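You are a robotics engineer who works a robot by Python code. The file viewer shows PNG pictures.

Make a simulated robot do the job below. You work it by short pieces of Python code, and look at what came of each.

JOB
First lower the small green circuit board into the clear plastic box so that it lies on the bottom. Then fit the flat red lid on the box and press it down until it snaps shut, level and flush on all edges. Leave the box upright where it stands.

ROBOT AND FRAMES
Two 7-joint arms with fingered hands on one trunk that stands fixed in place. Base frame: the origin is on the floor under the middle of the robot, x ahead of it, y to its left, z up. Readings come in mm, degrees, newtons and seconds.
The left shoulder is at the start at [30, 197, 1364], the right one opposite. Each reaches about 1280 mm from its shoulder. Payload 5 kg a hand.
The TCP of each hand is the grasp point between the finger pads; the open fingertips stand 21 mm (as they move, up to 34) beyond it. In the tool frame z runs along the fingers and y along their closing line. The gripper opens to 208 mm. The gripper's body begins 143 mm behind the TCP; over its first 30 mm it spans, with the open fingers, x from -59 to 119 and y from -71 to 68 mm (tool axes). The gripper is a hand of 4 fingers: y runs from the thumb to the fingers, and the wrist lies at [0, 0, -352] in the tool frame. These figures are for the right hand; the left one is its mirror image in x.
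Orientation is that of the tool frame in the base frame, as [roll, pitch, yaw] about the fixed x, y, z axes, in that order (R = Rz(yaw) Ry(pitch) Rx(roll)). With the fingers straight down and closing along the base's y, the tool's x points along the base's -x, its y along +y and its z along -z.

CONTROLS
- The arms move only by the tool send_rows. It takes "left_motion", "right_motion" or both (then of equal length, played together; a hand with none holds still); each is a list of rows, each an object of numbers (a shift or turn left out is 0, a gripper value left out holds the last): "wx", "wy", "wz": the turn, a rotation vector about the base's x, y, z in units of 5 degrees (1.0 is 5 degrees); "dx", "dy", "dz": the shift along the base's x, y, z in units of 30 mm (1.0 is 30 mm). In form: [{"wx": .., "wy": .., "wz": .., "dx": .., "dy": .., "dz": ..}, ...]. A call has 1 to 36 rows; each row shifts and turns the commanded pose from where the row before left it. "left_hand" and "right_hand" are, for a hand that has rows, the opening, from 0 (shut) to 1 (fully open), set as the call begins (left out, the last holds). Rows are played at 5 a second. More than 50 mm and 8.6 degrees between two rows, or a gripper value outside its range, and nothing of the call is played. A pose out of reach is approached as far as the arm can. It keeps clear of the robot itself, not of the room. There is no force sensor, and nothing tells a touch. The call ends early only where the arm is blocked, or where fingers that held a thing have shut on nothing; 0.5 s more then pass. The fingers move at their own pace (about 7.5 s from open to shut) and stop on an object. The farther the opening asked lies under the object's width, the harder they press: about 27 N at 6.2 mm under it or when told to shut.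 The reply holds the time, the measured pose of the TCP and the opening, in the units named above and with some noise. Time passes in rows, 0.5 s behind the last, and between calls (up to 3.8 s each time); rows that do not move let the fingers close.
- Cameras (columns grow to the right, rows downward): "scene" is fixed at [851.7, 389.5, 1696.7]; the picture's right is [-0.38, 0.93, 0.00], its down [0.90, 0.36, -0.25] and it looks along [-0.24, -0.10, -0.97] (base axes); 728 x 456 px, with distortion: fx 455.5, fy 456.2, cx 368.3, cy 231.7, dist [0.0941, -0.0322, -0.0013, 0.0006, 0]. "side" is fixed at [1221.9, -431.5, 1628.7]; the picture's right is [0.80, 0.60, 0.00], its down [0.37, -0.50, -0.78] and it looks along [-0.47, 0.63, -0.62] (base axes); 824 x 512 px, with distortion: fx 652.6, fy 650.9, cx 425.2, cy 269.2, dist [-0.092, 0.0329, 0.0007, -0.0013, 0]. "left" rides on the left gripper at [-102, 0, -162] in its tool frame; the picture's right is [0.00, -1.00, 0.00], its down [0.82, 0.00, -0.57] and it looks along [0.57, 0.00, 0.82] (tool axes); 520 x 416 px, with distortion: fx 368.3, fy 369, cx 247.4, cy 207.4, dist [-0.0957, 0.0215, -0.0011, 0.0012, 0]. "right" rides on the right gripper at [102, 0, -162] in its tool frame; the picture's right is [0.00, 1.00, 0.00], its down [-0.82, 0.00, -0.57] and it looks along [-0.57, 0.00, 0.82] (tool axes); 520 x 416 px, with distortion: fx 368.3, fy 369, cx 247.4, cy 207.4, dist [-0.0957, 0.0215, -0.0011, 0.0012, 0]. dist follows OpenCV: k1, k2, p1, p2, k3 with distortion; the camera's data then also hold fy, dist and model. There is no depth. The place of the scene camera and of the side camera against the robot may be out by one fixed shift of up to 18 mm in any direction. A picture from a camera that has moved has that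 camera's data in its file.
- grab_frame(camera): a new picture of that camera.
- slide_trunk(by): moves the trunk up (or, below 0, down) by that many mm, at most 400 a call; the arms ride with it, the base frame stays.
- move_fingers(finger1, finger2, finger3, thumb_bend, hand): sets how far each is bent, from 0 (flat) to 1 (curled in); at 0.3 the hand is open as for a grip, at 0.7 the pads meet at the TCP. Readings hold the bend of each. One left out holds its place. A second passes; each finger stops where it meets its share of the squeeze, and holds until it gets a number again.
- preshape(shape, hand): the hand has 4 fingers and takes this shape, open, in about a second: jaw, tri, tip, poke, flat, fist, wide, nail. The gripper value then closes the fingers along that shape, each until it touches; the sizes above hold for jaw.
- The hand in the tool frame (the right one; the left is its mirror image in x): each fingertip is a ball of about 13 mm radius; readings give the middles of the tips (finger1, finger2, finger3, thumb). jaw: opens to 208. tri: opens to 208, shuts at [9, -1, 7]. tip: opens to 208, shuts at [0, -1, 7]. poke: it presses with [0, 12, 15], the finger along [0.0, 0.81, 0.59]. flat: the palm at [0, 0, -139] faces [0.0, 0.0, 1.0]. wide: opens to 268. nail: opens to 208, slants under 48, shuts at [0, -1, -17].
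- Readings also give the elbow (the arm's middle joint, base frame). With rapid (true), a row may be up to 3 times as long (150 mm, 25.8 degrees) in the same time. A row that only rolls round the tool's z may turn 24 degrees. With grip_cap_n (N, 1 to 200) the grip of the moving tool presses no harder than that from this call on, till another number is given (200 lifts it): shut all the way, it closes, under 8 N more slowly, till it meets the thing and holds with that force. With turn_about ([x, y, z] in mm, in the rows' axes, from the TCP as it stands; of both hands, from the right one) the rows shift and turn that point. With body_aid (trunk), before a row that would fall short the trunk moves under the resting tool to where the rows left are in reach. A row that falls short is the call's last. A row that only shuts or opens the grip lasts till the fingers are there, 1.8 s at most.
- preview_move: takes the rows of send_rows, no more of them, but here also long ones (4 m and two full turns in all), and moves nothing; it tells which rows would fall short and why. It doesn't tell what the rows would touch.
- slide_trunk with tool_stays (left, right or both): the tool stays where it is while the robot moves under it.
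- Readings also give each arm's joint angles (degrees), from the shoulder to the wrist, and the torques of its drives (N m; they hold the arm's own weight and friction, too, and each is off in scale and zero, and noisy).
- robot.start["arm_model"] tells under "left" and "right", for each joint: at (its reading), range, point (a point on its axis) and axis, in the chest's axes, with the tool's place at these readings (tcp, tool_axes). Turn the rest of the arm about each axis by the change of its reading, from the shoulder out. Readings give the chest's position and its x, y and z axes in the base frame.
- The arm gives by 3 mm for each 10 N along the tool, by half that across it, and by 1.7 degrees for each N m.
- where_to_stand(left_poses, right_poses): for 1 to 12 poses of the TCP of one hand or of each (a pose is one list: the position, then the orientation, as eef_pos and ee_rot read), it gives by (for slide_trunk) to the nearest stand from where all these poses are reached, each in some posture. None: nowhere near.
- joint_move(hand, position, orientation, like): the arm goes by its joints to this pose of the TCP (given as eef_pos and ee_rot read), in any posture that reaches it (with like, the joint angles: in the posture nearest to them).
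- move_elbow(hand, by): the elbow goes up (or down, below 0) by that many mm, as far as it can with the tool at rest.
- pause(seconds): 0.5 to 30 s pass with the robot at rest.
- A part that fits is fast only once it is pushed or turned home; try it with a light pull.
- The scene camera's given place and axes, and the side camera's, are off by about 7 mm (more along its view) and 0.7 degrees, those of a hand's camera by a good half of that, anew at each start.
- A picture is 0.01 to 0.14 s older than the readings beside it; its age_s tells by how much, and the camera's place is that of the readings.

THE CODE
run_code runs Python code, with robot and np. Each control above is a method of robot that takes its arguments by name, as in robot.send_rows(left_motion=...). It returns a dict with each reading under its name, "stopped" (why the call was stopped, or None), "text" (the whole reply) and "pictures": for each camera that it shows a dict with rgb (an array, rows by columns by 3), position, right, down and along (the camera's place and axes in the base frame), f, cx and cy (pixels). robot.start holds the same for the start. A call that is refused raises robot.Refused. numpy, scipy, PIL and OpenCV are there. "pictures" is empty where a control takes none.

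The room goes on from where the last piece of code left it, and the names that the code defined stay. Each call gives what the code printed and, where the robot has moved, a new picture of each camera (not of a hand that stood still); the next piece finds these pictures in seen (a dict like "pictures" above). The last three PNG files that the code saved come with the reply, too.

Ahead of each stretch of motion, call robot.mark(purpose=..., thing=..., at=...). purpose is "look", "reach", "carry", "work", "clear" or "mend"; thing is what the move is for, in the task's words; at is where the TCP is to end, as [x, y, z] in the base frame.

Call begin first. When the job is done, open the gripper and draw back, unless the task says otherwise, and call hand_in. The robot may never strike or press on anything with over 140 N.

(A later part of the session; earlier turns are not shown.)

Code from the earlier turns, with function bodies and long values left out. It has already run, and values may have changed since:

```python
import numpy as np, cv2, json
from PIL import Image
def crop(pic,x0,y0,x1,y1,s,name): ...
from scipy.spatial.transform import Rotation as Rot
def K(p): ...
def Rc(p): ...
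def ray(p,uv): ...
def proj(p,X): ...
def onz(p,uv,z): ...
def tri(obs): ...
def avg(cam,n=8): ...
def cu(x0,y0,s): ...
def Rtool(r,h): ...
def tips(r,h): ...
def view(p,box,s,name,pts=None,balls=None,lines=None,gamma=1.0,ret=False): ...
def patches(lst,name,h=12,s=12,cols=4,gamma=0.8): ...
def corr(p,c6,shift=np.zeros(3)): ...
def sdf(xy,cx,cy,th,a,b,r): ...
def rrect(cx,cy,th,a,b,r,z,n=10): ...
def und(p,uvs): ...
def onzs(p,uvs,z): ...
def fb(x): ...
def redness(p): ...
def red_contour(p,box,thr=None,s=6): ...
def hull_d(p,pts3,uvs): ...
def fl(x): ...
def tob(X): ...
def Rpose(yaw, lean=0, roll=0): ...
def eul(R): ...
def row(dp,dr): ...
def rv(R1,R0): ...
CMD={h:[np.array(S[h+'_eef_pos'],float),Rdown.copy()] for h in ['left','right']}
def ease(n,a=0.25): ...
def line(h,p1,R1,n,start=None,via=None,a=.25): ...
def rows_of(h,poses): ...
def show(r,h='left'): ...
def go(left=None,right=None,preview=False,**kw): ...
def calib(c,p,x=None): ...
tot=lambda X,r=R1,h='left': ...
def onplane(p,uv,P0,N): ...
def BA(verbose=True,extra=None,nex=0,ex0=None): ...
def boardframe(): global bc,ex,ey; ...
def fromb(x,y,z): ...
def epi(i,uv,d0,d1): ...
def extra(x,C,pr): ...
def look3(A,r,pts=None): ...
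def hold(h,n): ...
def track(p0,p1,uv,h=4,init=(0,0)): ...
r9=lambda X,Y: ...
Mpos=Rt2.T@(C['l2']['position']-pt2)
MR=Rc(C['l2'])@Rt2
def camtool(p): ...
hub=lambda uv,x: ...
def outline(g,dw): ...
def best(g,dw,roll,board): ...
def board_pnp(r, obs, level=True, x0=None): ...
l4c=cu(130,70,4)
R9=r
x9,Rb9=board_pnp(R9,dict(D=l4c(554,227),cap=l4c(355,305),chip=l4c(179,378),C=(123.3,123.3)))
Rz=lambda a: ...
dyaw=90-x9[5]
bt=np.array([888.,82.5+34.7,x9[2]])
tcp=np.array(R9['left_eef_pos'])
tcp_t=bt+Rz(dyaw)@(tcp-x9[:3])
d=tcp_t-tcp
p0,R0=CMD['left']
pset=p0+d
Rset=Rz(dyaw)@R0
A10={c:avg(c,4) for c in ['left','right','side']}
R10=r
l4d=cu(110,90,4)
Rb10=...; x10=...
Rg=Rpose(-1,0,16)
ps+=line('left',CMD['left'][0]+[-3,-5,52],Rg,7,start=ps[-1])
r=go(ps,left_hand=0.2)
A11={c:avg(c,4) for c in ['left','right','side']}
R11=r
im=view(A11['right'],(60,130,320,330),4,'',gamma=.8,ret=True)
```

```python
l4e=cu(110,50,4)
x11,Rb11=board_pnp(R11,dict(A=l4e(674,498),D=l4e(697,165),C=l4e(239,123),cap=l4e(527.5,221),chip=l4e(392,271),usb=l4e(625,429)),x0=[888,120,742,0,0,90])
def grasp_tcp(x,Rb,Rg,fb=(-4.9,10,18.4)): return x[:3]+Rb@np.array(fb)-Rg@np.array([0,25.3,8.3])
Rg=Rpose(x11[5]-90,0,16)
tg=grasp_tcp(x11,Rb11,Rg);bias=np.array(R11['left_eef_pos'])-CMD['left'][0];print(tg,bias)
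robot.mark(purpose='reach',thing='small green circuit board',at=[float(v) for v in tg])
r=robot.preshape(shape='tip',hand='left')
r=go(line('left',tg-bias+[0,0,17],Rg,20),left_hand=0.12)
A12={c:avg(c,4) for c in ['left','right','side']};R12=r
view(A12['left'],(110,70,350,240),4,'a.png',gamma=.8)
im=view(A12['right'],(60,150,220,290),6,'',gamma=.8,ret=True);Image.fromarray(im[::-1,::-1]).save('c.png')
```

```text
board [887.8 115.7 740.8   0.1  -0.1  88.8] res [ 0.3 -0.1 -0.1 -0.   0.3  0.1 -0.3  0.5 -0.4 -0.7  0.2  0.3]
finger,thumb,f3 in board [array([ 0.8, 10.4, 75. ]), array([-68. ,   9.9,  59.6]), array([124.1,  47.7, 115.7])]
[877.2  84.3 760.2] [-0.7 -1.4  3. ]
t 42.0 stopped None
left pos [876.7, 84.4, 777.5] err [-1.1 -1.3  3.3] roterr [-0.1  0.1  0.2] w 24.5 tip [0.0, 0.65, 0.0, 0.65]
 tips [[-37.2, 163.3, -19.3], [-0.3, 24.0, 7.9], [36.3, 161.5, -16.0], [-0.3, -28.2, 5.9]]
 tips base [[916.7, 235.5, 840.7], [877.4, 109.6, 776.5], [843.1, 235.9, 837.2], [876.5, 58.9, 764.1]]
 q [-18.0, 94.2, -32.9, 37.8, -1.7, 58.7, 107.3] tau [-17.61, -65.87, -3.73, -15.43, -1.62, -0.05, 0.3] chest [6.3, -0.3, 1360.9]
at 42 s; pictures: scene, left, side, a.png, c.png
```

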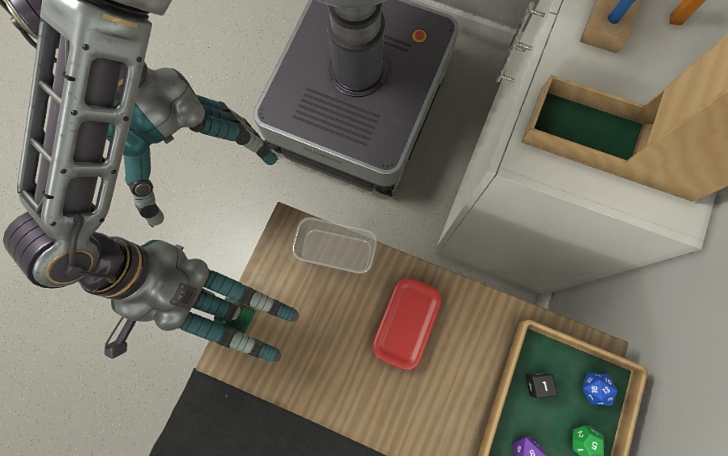

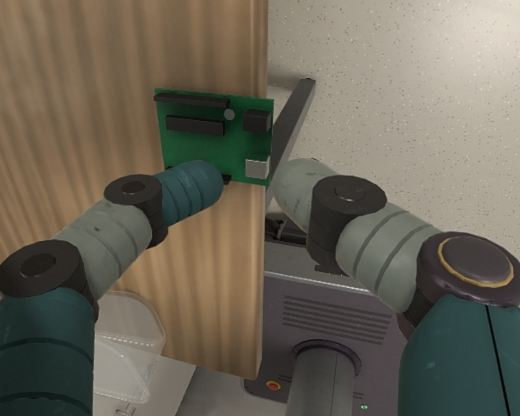

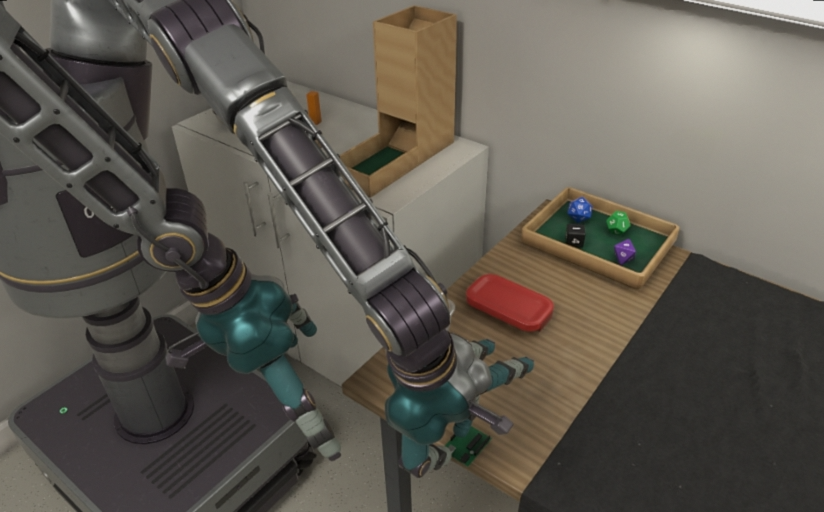

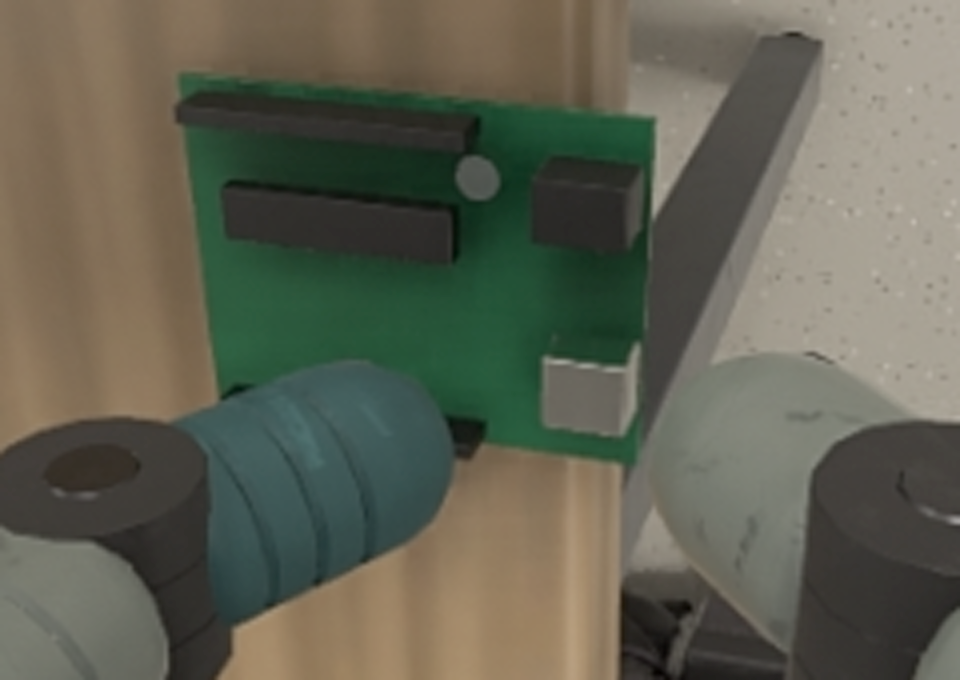

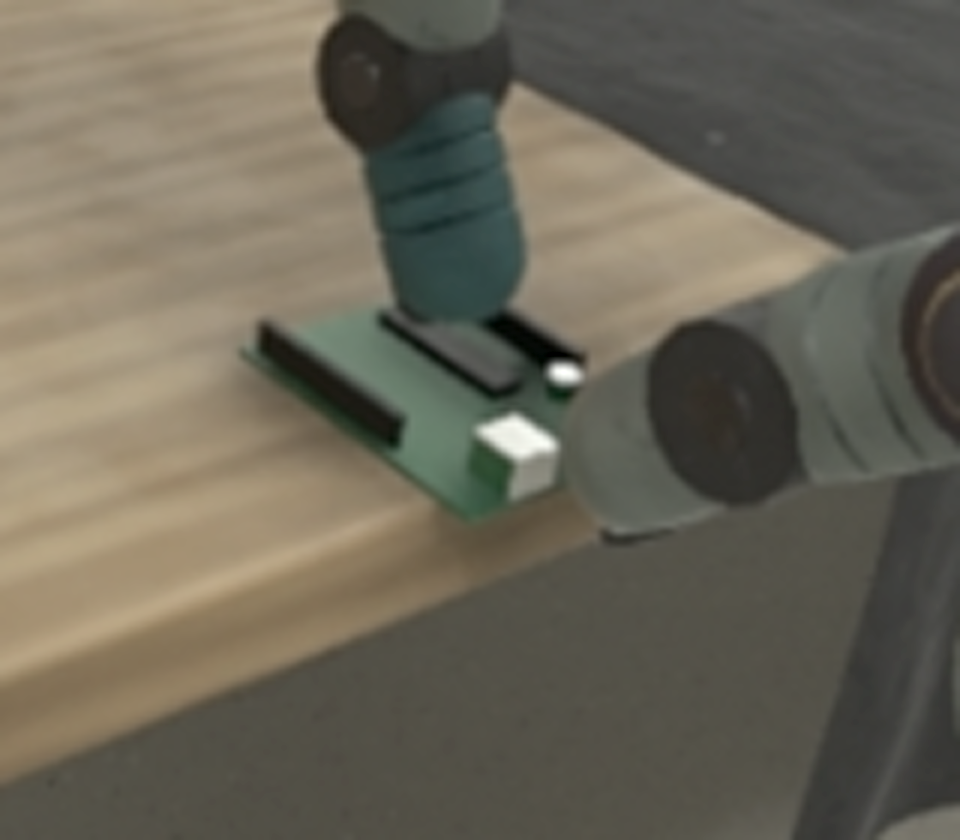

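```python
l4f=cu(110,70,4)
x12,Rb12=board_pnp(R12,dict(A=l4f(636,464),D=l4f(656,118),C=l4f(177,72),cap=l4f(477.5,178),chip=l4f(338,227),usb=l4f(581.5,397)),x0=[888,120,742,0,0,90])
tg=grasp_tcp(x12,Rb12,Rtool(R12,'left'),fb=(-4.9,10.2,18.2));d=tg-np.array(R12['left_eef_pos']);print(d)
assert np.abs(d[:2]).max()<4 and -21<d[2]<-13
r=go(line('left',CMD['left'][0]+d,None,5,a=.4))
r=go(hold('left',9),left_hand=0.0,grip_cap_n=6)
A13={c:avg(c,4) for c in ['left','right','side']};R13=r
view(A13['left'],(110,70,350,240),4,'a.png',gamma=.8)
im=view(A13['right'],(60,150,220,290),6,'',gamma=.8,ret=True);Image.fromarray(im[::-1,::-1]).save('c.png')
```

```text
board [887.3 115.1 740.7   0.1  -0.1  88.6] res [ 0.3  0.1 -0.1  0.2  0.3 -0.  -0.4  0.4 -0.5 -0.6  0.3 -0.2]
finger,thumb,f3 in board [array([-5.7,  9.7, 35.8]), array([-56.4,   9.4,  23.5]), array([119.9,  47.1,  96.2])]
[ -0.2  -0.5 -17.6]
t 43.4 stopped None
left pos [876.8, 83.7, 761.0] err [-0.9 -1.5  4.4] roterr [-0.1  0.1  0.2] w 24.5 tip [0.0, 0.65, 0.0, 0.65]
 tips [[-37.2, 163.3, -19.3], [-0.3, 24.0, 7.9], [36.3, 161.5, -16.0], [-0.3, -28.2, 5.9]]
 tips base [[916.8, 234.8, 824.2], [877.5, 108.9, 760.0], [843.2, 235.2, 820.7], [876.6, 58.2, 747.6]]
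 q [-16.9, 96.5, -32.9, 34.8, -1.7, 59.2, 107.6] tau [-18.2, -67.12, -3.96, -15.03, -1.55, 0.0, 0.39] chest [6.3, -0.3, 1360.9]
t 46.4 stopped None
left pos [876.8, 83.7, 761.1] err [-0.9 -1.5  4.5] roterr [-0.1  0.1  0.2] w 7.0 tip [0.25, 0.69, 0.25, 0.69]
 tips [[-37.4, 124.7, 5.4], [0.1, 16.2, 7.8], [36.7, 125.2, 6.1], [-0.1, -19.4, 5.9]]
 tips base [[916.4, 204.4, 790.0], [877.0, 101.4, 758.0], [842.3, 206.4, 789.6], [876.6, 66.7, 750.1]]
 q [-17.0, 96.4, -33.0, 34.9, -1.7, 59.2, 107.6] tau [-16.9, -65.81, -3.45, -15.06, -1.8, 0.01, 0.31] chest [6.3, -0.3, 1360.9]
at 46 s; pictures: scene, left, side, a.png, c.png
```

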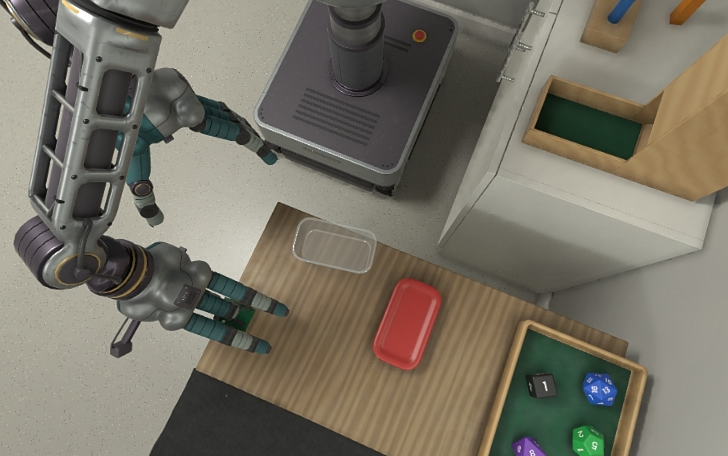

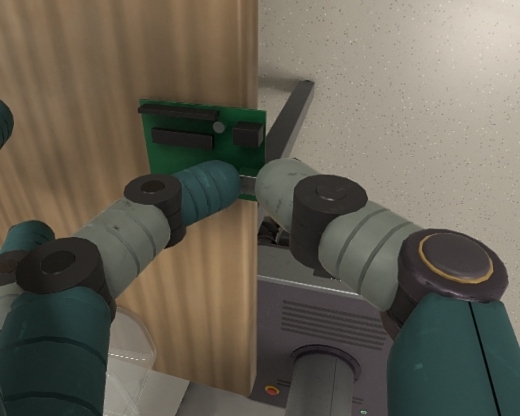

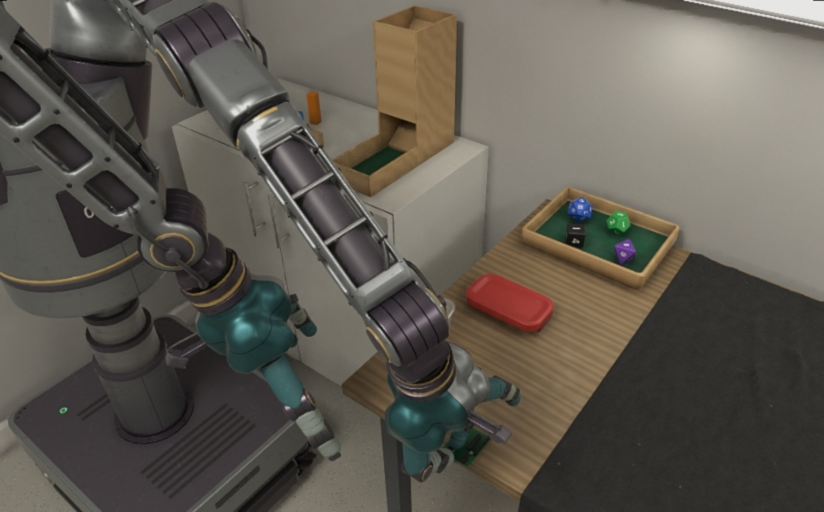

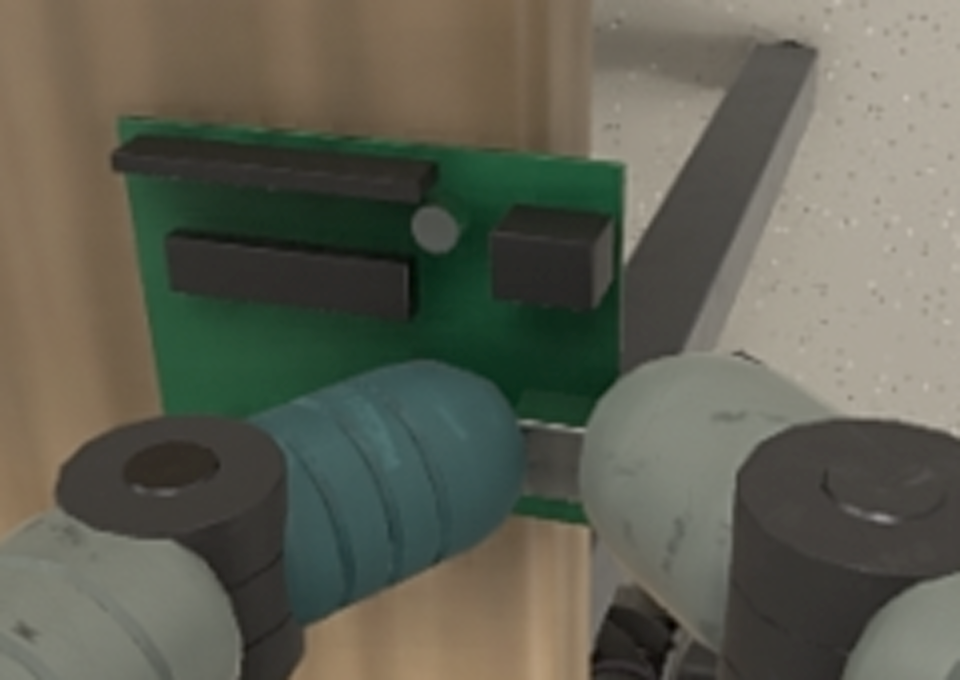

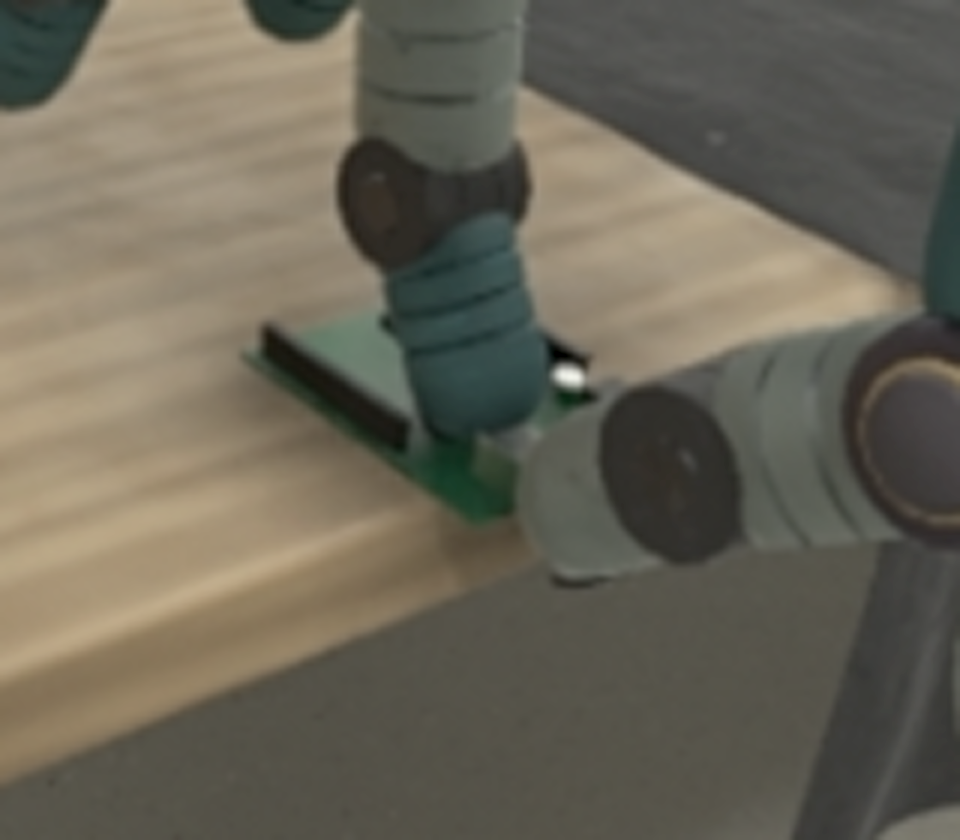

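```python
x13,Rb13=board_pnp(R13,dict(D=l4f(626,164),C=l4f(117,116),cap=l4f(435.5,229),chip=l4f(286,277),usb=l4f(538,459)),x0=[888,120,742,0,0,90],level=False)
robot.mark(purpose='carry',thing='small green circuit board',at=[680.,245.,770.])
p0,R0=CMD['left']
r=go(line('left',p0+[-14,22,30],None,6,via=[p0+[0,0,20]]))
A14={c:avg(c,4) for c in ['left','right','side']};R14=r
view(A14['left'],(110,70,350,240),4,'a.png',gamma=.8)
im=view(A14['right'],(80,190,240,330),6,'',gamma=.8,ret=True);Image.fromarray(im[::-1,::-1]).save('c.png')
```

```text
board [885.1 116.3 740.1   6.7  -3.3  87.6] res [-0.5  0.7  0.4 -0.2 -0.1 -0.5 -0.9 -0.   1.1 -0. ]
finger,thumb,f3 in board [array([-14.2,   9.6,  17.7]), array([-49.3,   7.9,  12. ]), array([90.9, 51.4, 38.6])]
t 47.9 stopped stopped in row 6 (left hand): the held thing left the tool; the commanded pose is now the measured one
left pos [862.0, 106.5, 789.5] err [-1.7 -0.7  2.9] roterr [-0.2 -0.1  0. ] w 0.0 tip [0.0, 0.7, 0.0, 0.7]
 tips [[-36.8, 164.2, -19.0], [-0.2, 10.4, 9.4], [37.0, 163.5, -19.0], [0.4, -15.2, 6.0]]
 tips base [[901.9, 258.5, 852.6], [862.5, 119.1, 783.3], [828.1, 259.4, 852.2], [861.3, 93.5, 779.6]]
 q [-19.7, 89.2, -33.0, 48.2, -1.8, 53.2, 106.3] tau [-17.47, -64.12, -3.95, -14.32, -1.56, 0.03, 0.26] chest [6.1, -0.2, 1360.9]
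time_s: 47.9
left_eef_pos: [862.0, 106.5, 789.5]
left_ee_rot: [164.2, 0.1, 178.8]
left_width: 0.0
left_shape: tip
left_bend: [0.0, 0.7, 0.0, 0.7]
left_fingertips: [[-36.8, 164.2, -19.0], [-0.2, 10.4, 9.4], [37.0, 163.5, -19.0], [0.4, -15.2, 6.0]]
left_joint angles: [-19.7, 89.2, -33.0, 48.2, -1.8, 53.2, 106.3]
left_joint torques: [-17.47, -64.12, -3.95, -14.32, -1.56, 0.03, 0.26]
left_elbow: [489.8, 58.1, 1379.4]
right_eef_pos: [670.6, -11.9, 851.5]
right_ee_rot: [179.8, 20.1, -120.2]
right_width: 208.1
right_shape: jaw
right_bend: [0.3, 0.3, 0.3, 0.3]
right_fingertips: [[37.2, 116.4, 8.3], [0.2, 116.4, 9.0], [-37.3, 116.0, 8.8], [0.2, -118.7, 5.9]]
right_joint angles: [2.1, 57.0, 4.2, 108.8, -55.4, 7.2, -97.1]
right_joint torques: [-25.09, -41.11, 11.55, -5.9, -0.06, -2.5, 0.23]
right_elbow: [456.3, -284.4, 1567.6]
left joints allow a turn about the tool's z of: [300.0, -80.0]
trunk travel left (down, up): [-216.0, 274.0]
chest position: [6.1, -0.2, 1360.9]
chest axes: [[1.0, -0.0001, -0.0049], [0.0001, 1.0, 0.0006], [0.0049, -0.0006, 1.0]]
stopped in row 6 (left hand): the held thing left the tool; the commanded pose is now the measured one
at 48 s; pictures: scene, left, side, a.png, c.png
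```

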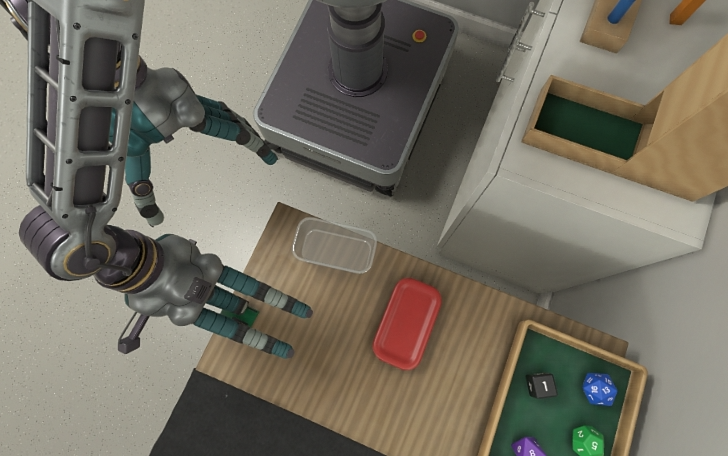

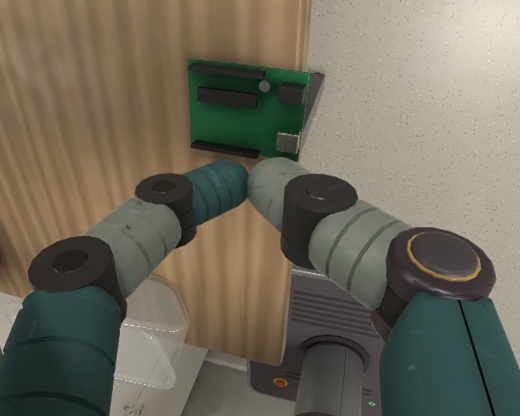

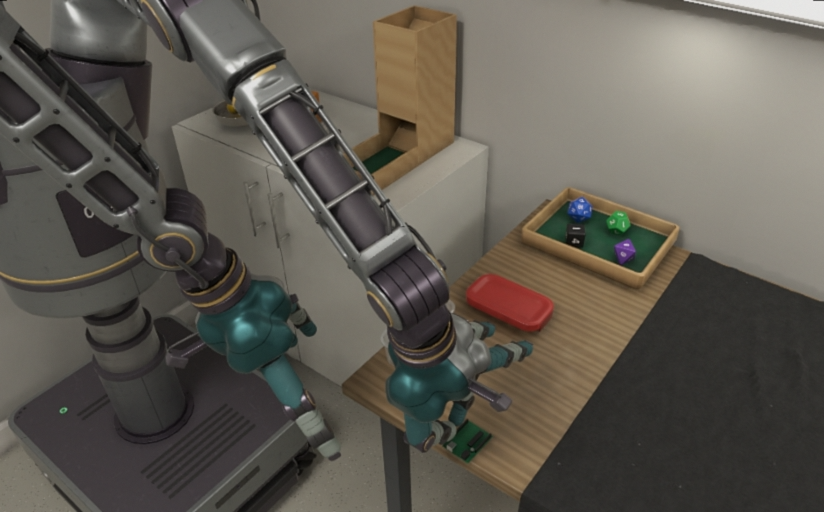

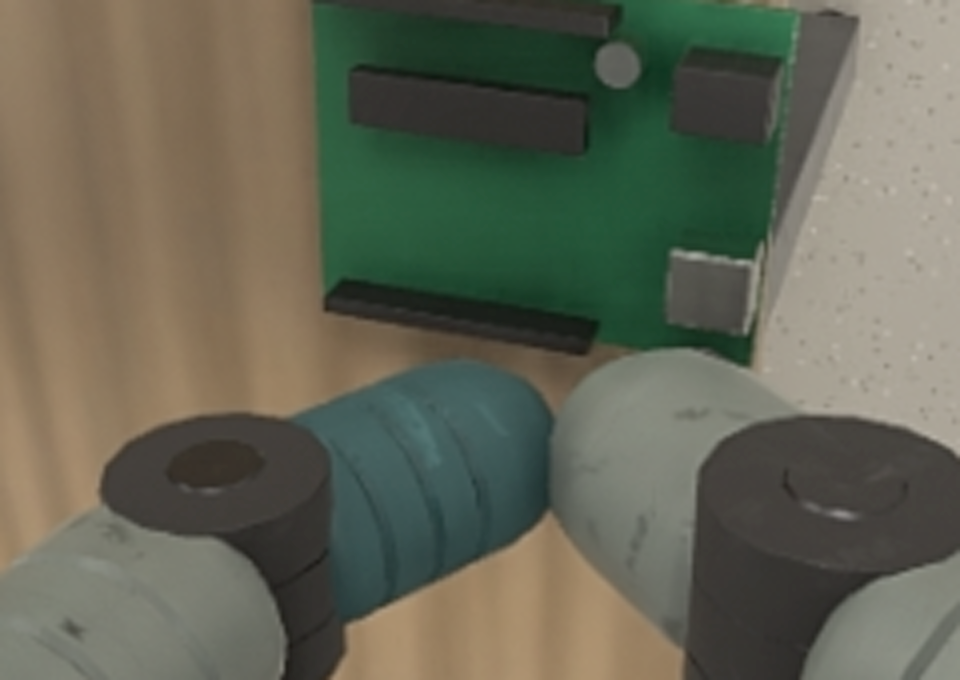

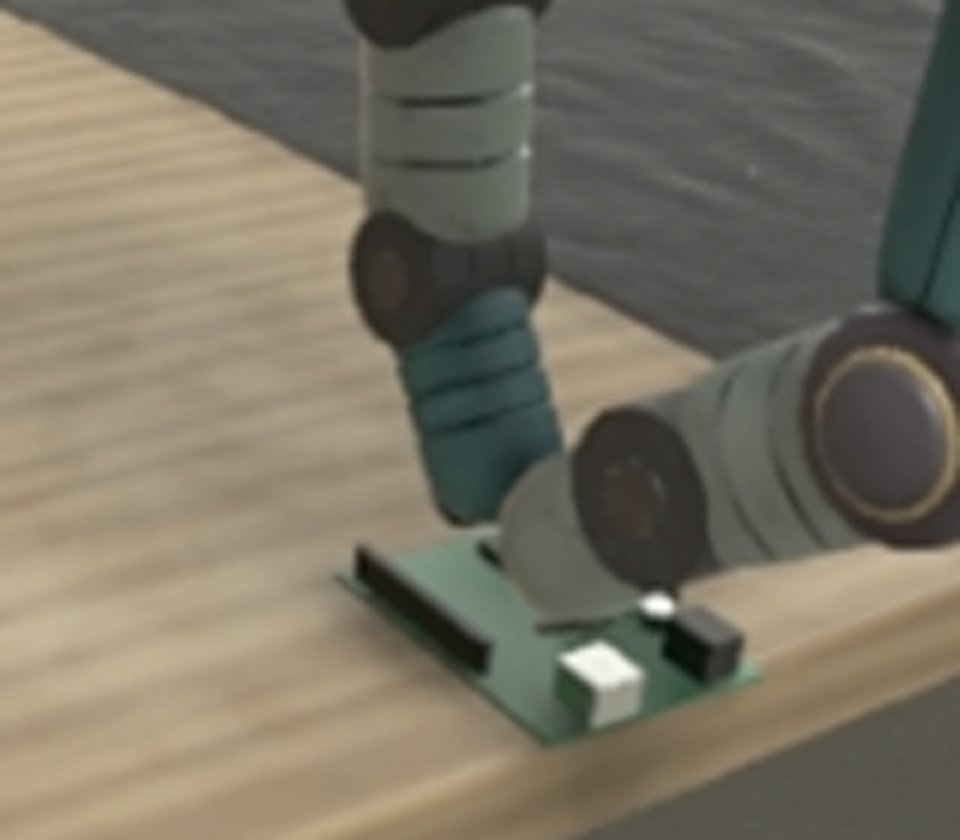

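```python
CMD['left']=[np.array(R14['left_eef_pos'],float),Rtool(R14,'left')]
x14,Rb14=board_pnp(R14,dict(A=l4f(749,367),D=l4f(801,12),C=(187.8,57.3),cap=l4f(617.5,65),chip=l4f(467,113),usb=l4f(709,292)),x0=[888,120,742,0,0,90])
Rg=Rpose(x14[5]-90,0,24)
Rt=Rtool(R14,'left');cw=dict(A14['left']);cw['position']=np.array(R14['left_eef_pos'])+Rt@Mpos;cw['right'],cw['down'],cw['along']=MR@Rt.T
print('edge',onz(cw,(304,20),x14[2]-1),'board end',x14[1]-34.7)
tg=grasp_tcp(x14,Rb14,Rg,fb=(-6.3,10.4,19.5));print(tg)
robot.mark(purpose='mend',thing='small green circuit board',at=[float(v) for v in tg])
r=go(line('left',tg+[0,0,13],Rg,8,via=[tg+[0,0,30]]),left_hand=0.12)
A15={c:avg(c,4) for c in ['left','right','side']};R15=r
view(A15['left'],(110,70,350,240),4,'a.png',gamma=.8)
im=view(A15['right'],(60,150,220,290),6,'',gamma=.8,ret=True);Image.fromarray(im[::-1,::-1]).save('c.png')
```

```text
board [885.8 121.8 739.5   0.   -0.   86.1] res [ 0.3  0.   0.   0.1 -0.   0.1  0.   0.4 -0.2 -0.5 -0.2 -0.1]
finger,thumb,f3 in board [array([-4.3, 23.1, 43.8]), array([-29.8,  22.5,  40.1]), array([133.4,  67. , 112.6])]
edge [935.2  90.4 738.5] board end 87.06457598271491
[873.2  89.7 756.3]
t 50.2 stopped None
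left pos [874.0, 88.8, 769.7] err [ 0.8 -0.9  0.4] roterr [-0.1 -0.1  0.2] w 24.2 tip [0.0, 0.65, 0.0, 0.66]
 tips [[-37.2, 161.1, -17.3], [0.0, 24.8, 7.6], [37.1, 164.1, -19.0], [-0.2, -27.7, 6.5]]
 tips base [[920.0, 226.4, 850.8], [875.7, 114.5, 772.8], [846.0, 233.2, 853.5], [872.8, 66.1, 752.5]]
 q [-20.3, 99.0, -37.1, 33.7, -5.2, 61.8, 110.5] tau [-18.1, -65.82, -6.4, -14.57, -2.18, 0.26, 0.49] chest [6.2, -0.4, 1360.9]
at 50 s; pictures: scene, left, side, a.png, c.png
```

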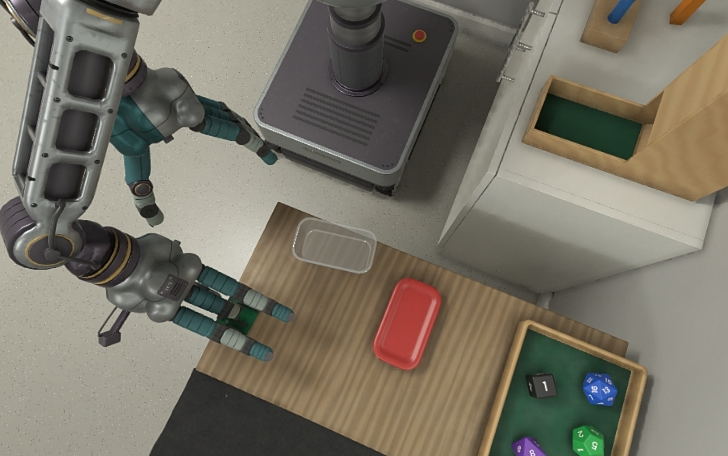

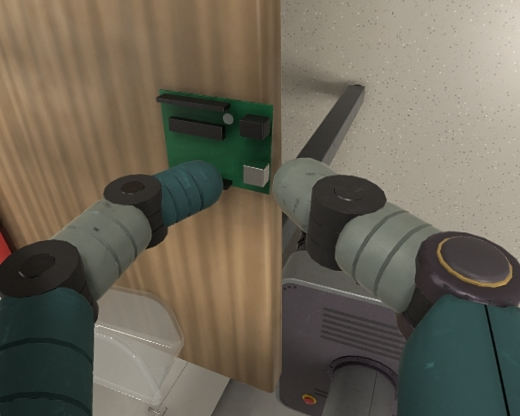

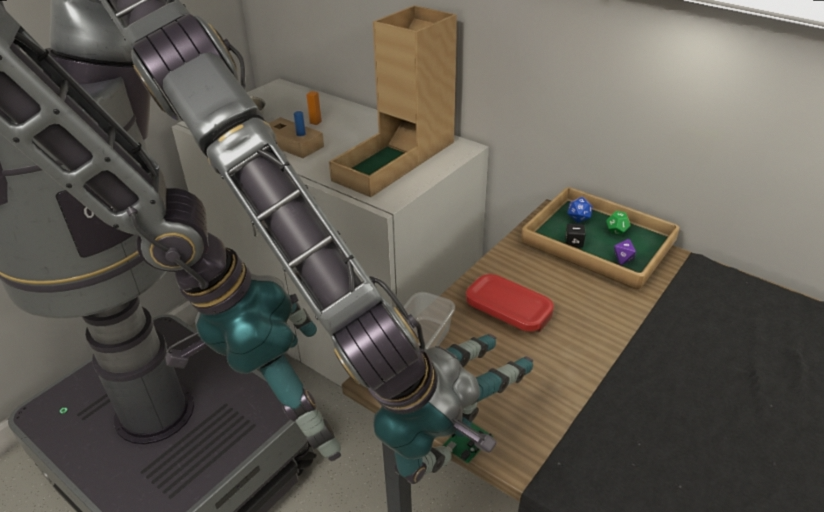

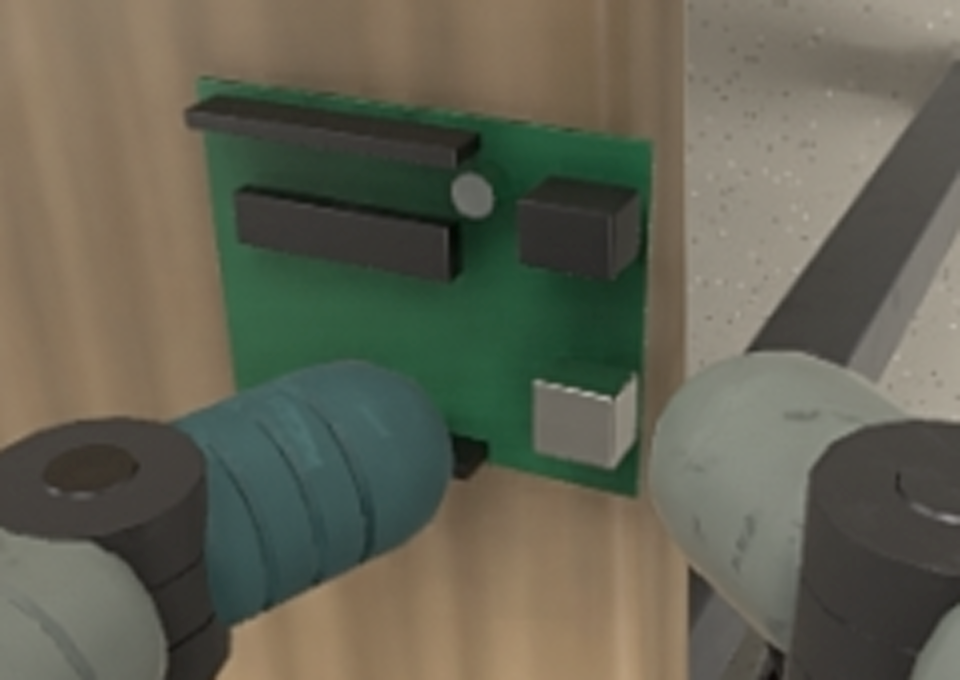

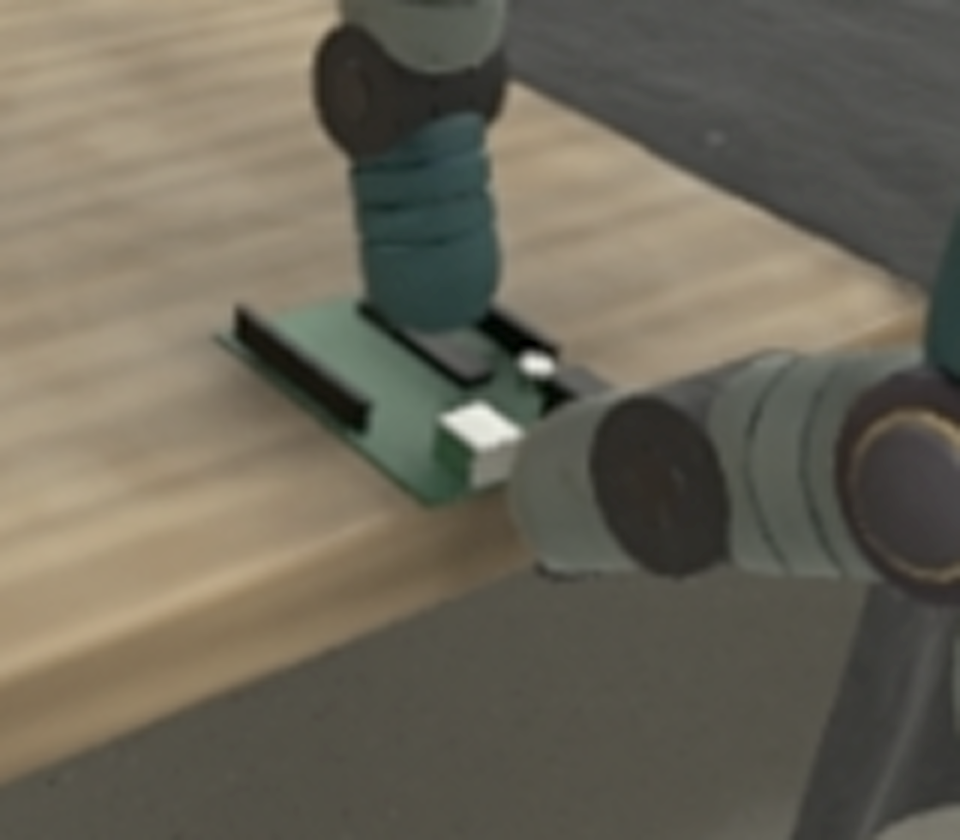

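```python
x15,Rb15=board_pnp(R15,dict(A=l4f(637,498),D=l4f(653,143),C=l4f(197,76),cap=l4f(472,195),chip=l4f(342,237),usb=l4f(573,422)),x0=[888,120,742,0,0,90])
tg=grasp_tcp(x15,Rb15,Rtool(R15,'left'),fb=(-7.5,10.4,19.3));d=tg-np.array(R15['left_eef_pos']);print(d)
assert np.abs(d[:2]).max()<4 and -18<d[2]<-9
r=go(line('left',CMD['left'][0]+d,None,4,a=.4))
r=go(hold('left',9),left_hand=0.0,grip_cap_n=8)
A16={c:avg(c,4) for c in ['left','right','side']};R16=r
print([(Rb15.T@(t-x15[:3])).round(1) for t in tips(r,'left')])
view(A16['left'],(110,70,350,240),4,'a.png',gamma=.8)
im=view(A16['right'],(60,150,220,290),6,'',gamma=.8,ret=True);Image.fromarray(im[::-1,::-1]).save('c.png')
```

```text
board [885.6 121.2 740.5   0.1  -0.1  86.4] res [ 0.1 -0.3  0.1 -0.2  0.3  0.  -0.4  0.5 -0.3 -0.4  0.1  0.4]
finger,thumb,f3 in board [array([-7.2,  9.6, 32.3]), array([-55.7,   9.4,  12.1]), array([109.5,  46.7, 112.8])]
[ -0.9  -0.9 -12.5]
t 51.5 stopped None
left pos [871.9, 88.9, 758.0] err [-0.4  0.1  1.2] roterr [-0.1 -0.1  0.2] w 24.2 tip [0.0, 0.65, 0.0, 0.66]
 tips [[-37.2, 161.1, -17.3], [0.0, 24.8, 7.6], [37.1, 164.1, -19.0], [-0.2, -27.7, 6.5]]
 tips base [[917.9, 226.5, 839.1], [873.6, 114.6, 761.1], [843.9, 233.3, 841.8], [870.7, 66.2, 740.8]]
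 q [-19.6, 100.3, -37.1, 32.1, -5.2, 62.0, 110.8] tau [-17.48, -66.12, -5.18, -14.68, -2.35, 0.18, 0.46] chest [6.2, -0.4, 1360.9]
t 54.8 stopped None
left pos [871.9, 88.7, 757.9] err [-0.4 -0.1  1.1] roterr [-0.1 -0.1  0.2] w 7.2 tip [0.26, 0.69, 0.25, 0.69]
 tips [[-36.9, 124.2, 6.4], [0.2, 16.4, 8.6], [37.2, 123.7, 6.5], [0.4, -18.5, 6.8]]
 tips base [[916.1, 202.2, 802.4], [872.9, 107.2, 756.7], [842.2, 206.6, 802.0], [870.6, 74.6, 744.2]]
 q [-19.6, 100.3, -37.1, 32.1, -5.2, 62.0, 110.8] tau [-17.41, -65.43, -4.48, -15.01, -2.24, 0.29, 0.41] chest [6.2, -0.4, 1360.9]
[array([ 82.9, -25.3,  61.9]), array([-14.7,  11.8,  16.2]), array([82.6, 48.8, 61.3]), array([-47.4,  12.1,   3.7])]
at 55 s; pictures: scene, left, side, a.png, c.png
```

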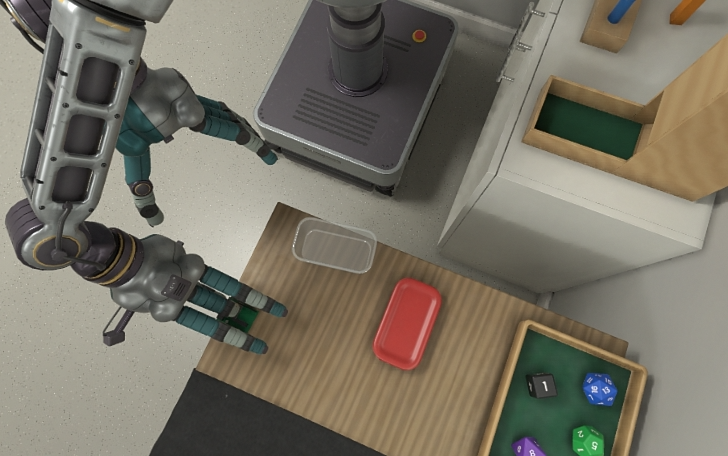

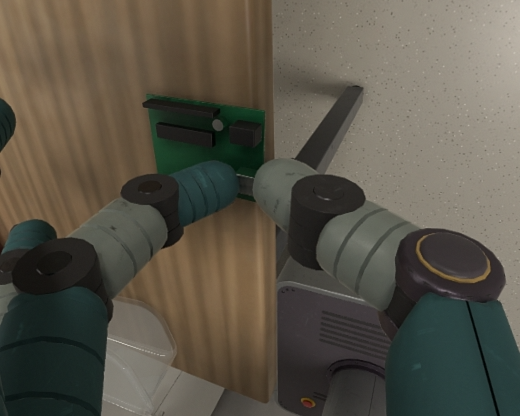

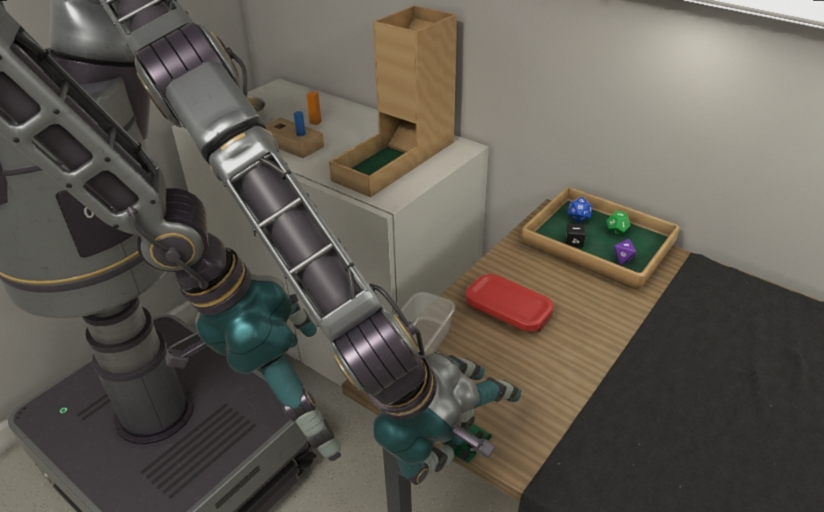

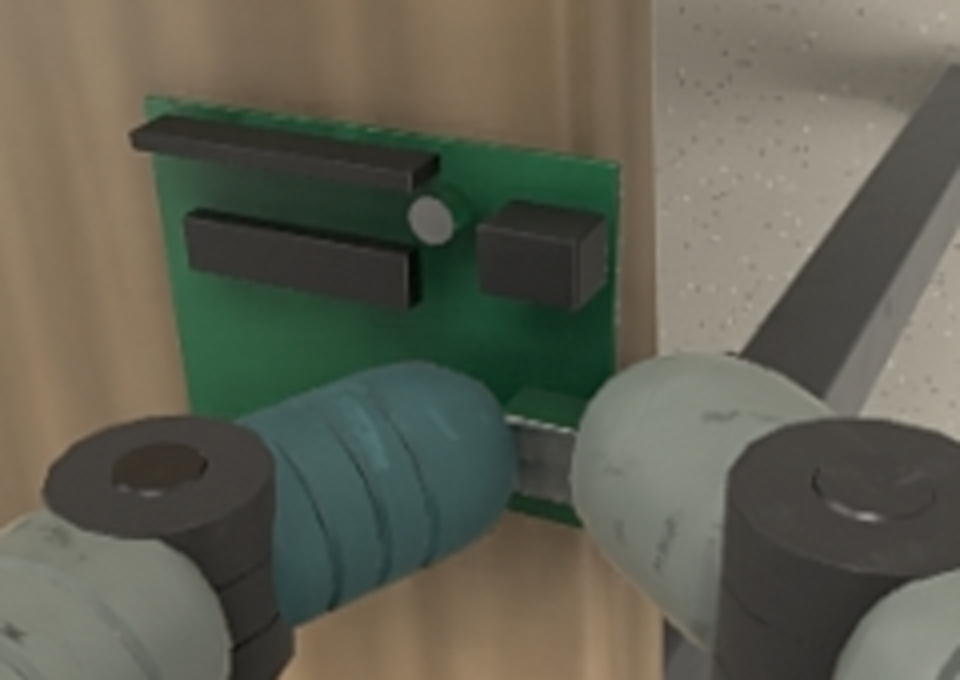

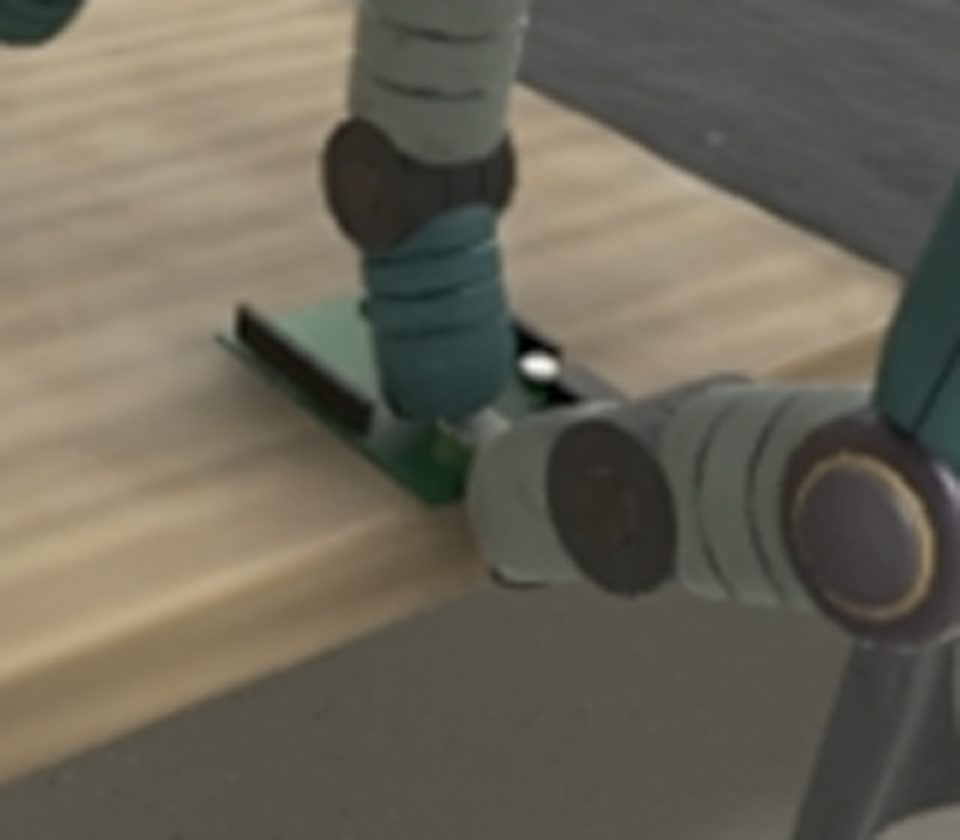

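```python
robot.mark(purpose='carry',thing='small green circuit board',at=[680.,245.,770.])
p0,R0=CMD['left']
r=go(line('left',p0+[-8,12,28],None,7,via=[p0+[0,0,14],p0+[0,0,24]]))
A17={c:avg(c,4) for c in ['left','right','side']};R17=r
view(A17['left'],(110,70,350,240),4,'a.png',gamma=.8)
im=view(A17['right'],(70,170,230,310),6,'',gamma=.8,ret=True);Image.fromarray(im[::-1,::-1]).save('c.png')
```

```text
t 56.7 stopped None
left pos [863.9, 100.0, 786.7] err [-0.4 -0.8  1.9] roterr [-0.2 -0.2  0.2] w 7.2 tip [0.26, 0.69, 0.25, 0.69]
 tips [[-36.9, 124.2, 6.4], [0.2, 16.4, 8.6], [37.2, 123.7, 6.5], [0.4, -18.5, 6.8]]
 tips base [[908.1, 213.6, 831.1], [864.9, 118.4, 785.4], [834.1, 218.0, 830.5], [862.6, 85.9, 773.0]]
 q [-22.8, 94.5, -37.0, 43.2, -5.2, 57.3, 110.2] tau [-17.21, -66.23, -7.9, -14.44, -2.25, 0.32, 0.58] chest [6.2, -0.5, 1360.9]
at 57 s; pictures: scene, left, side, a.png, c.png
```

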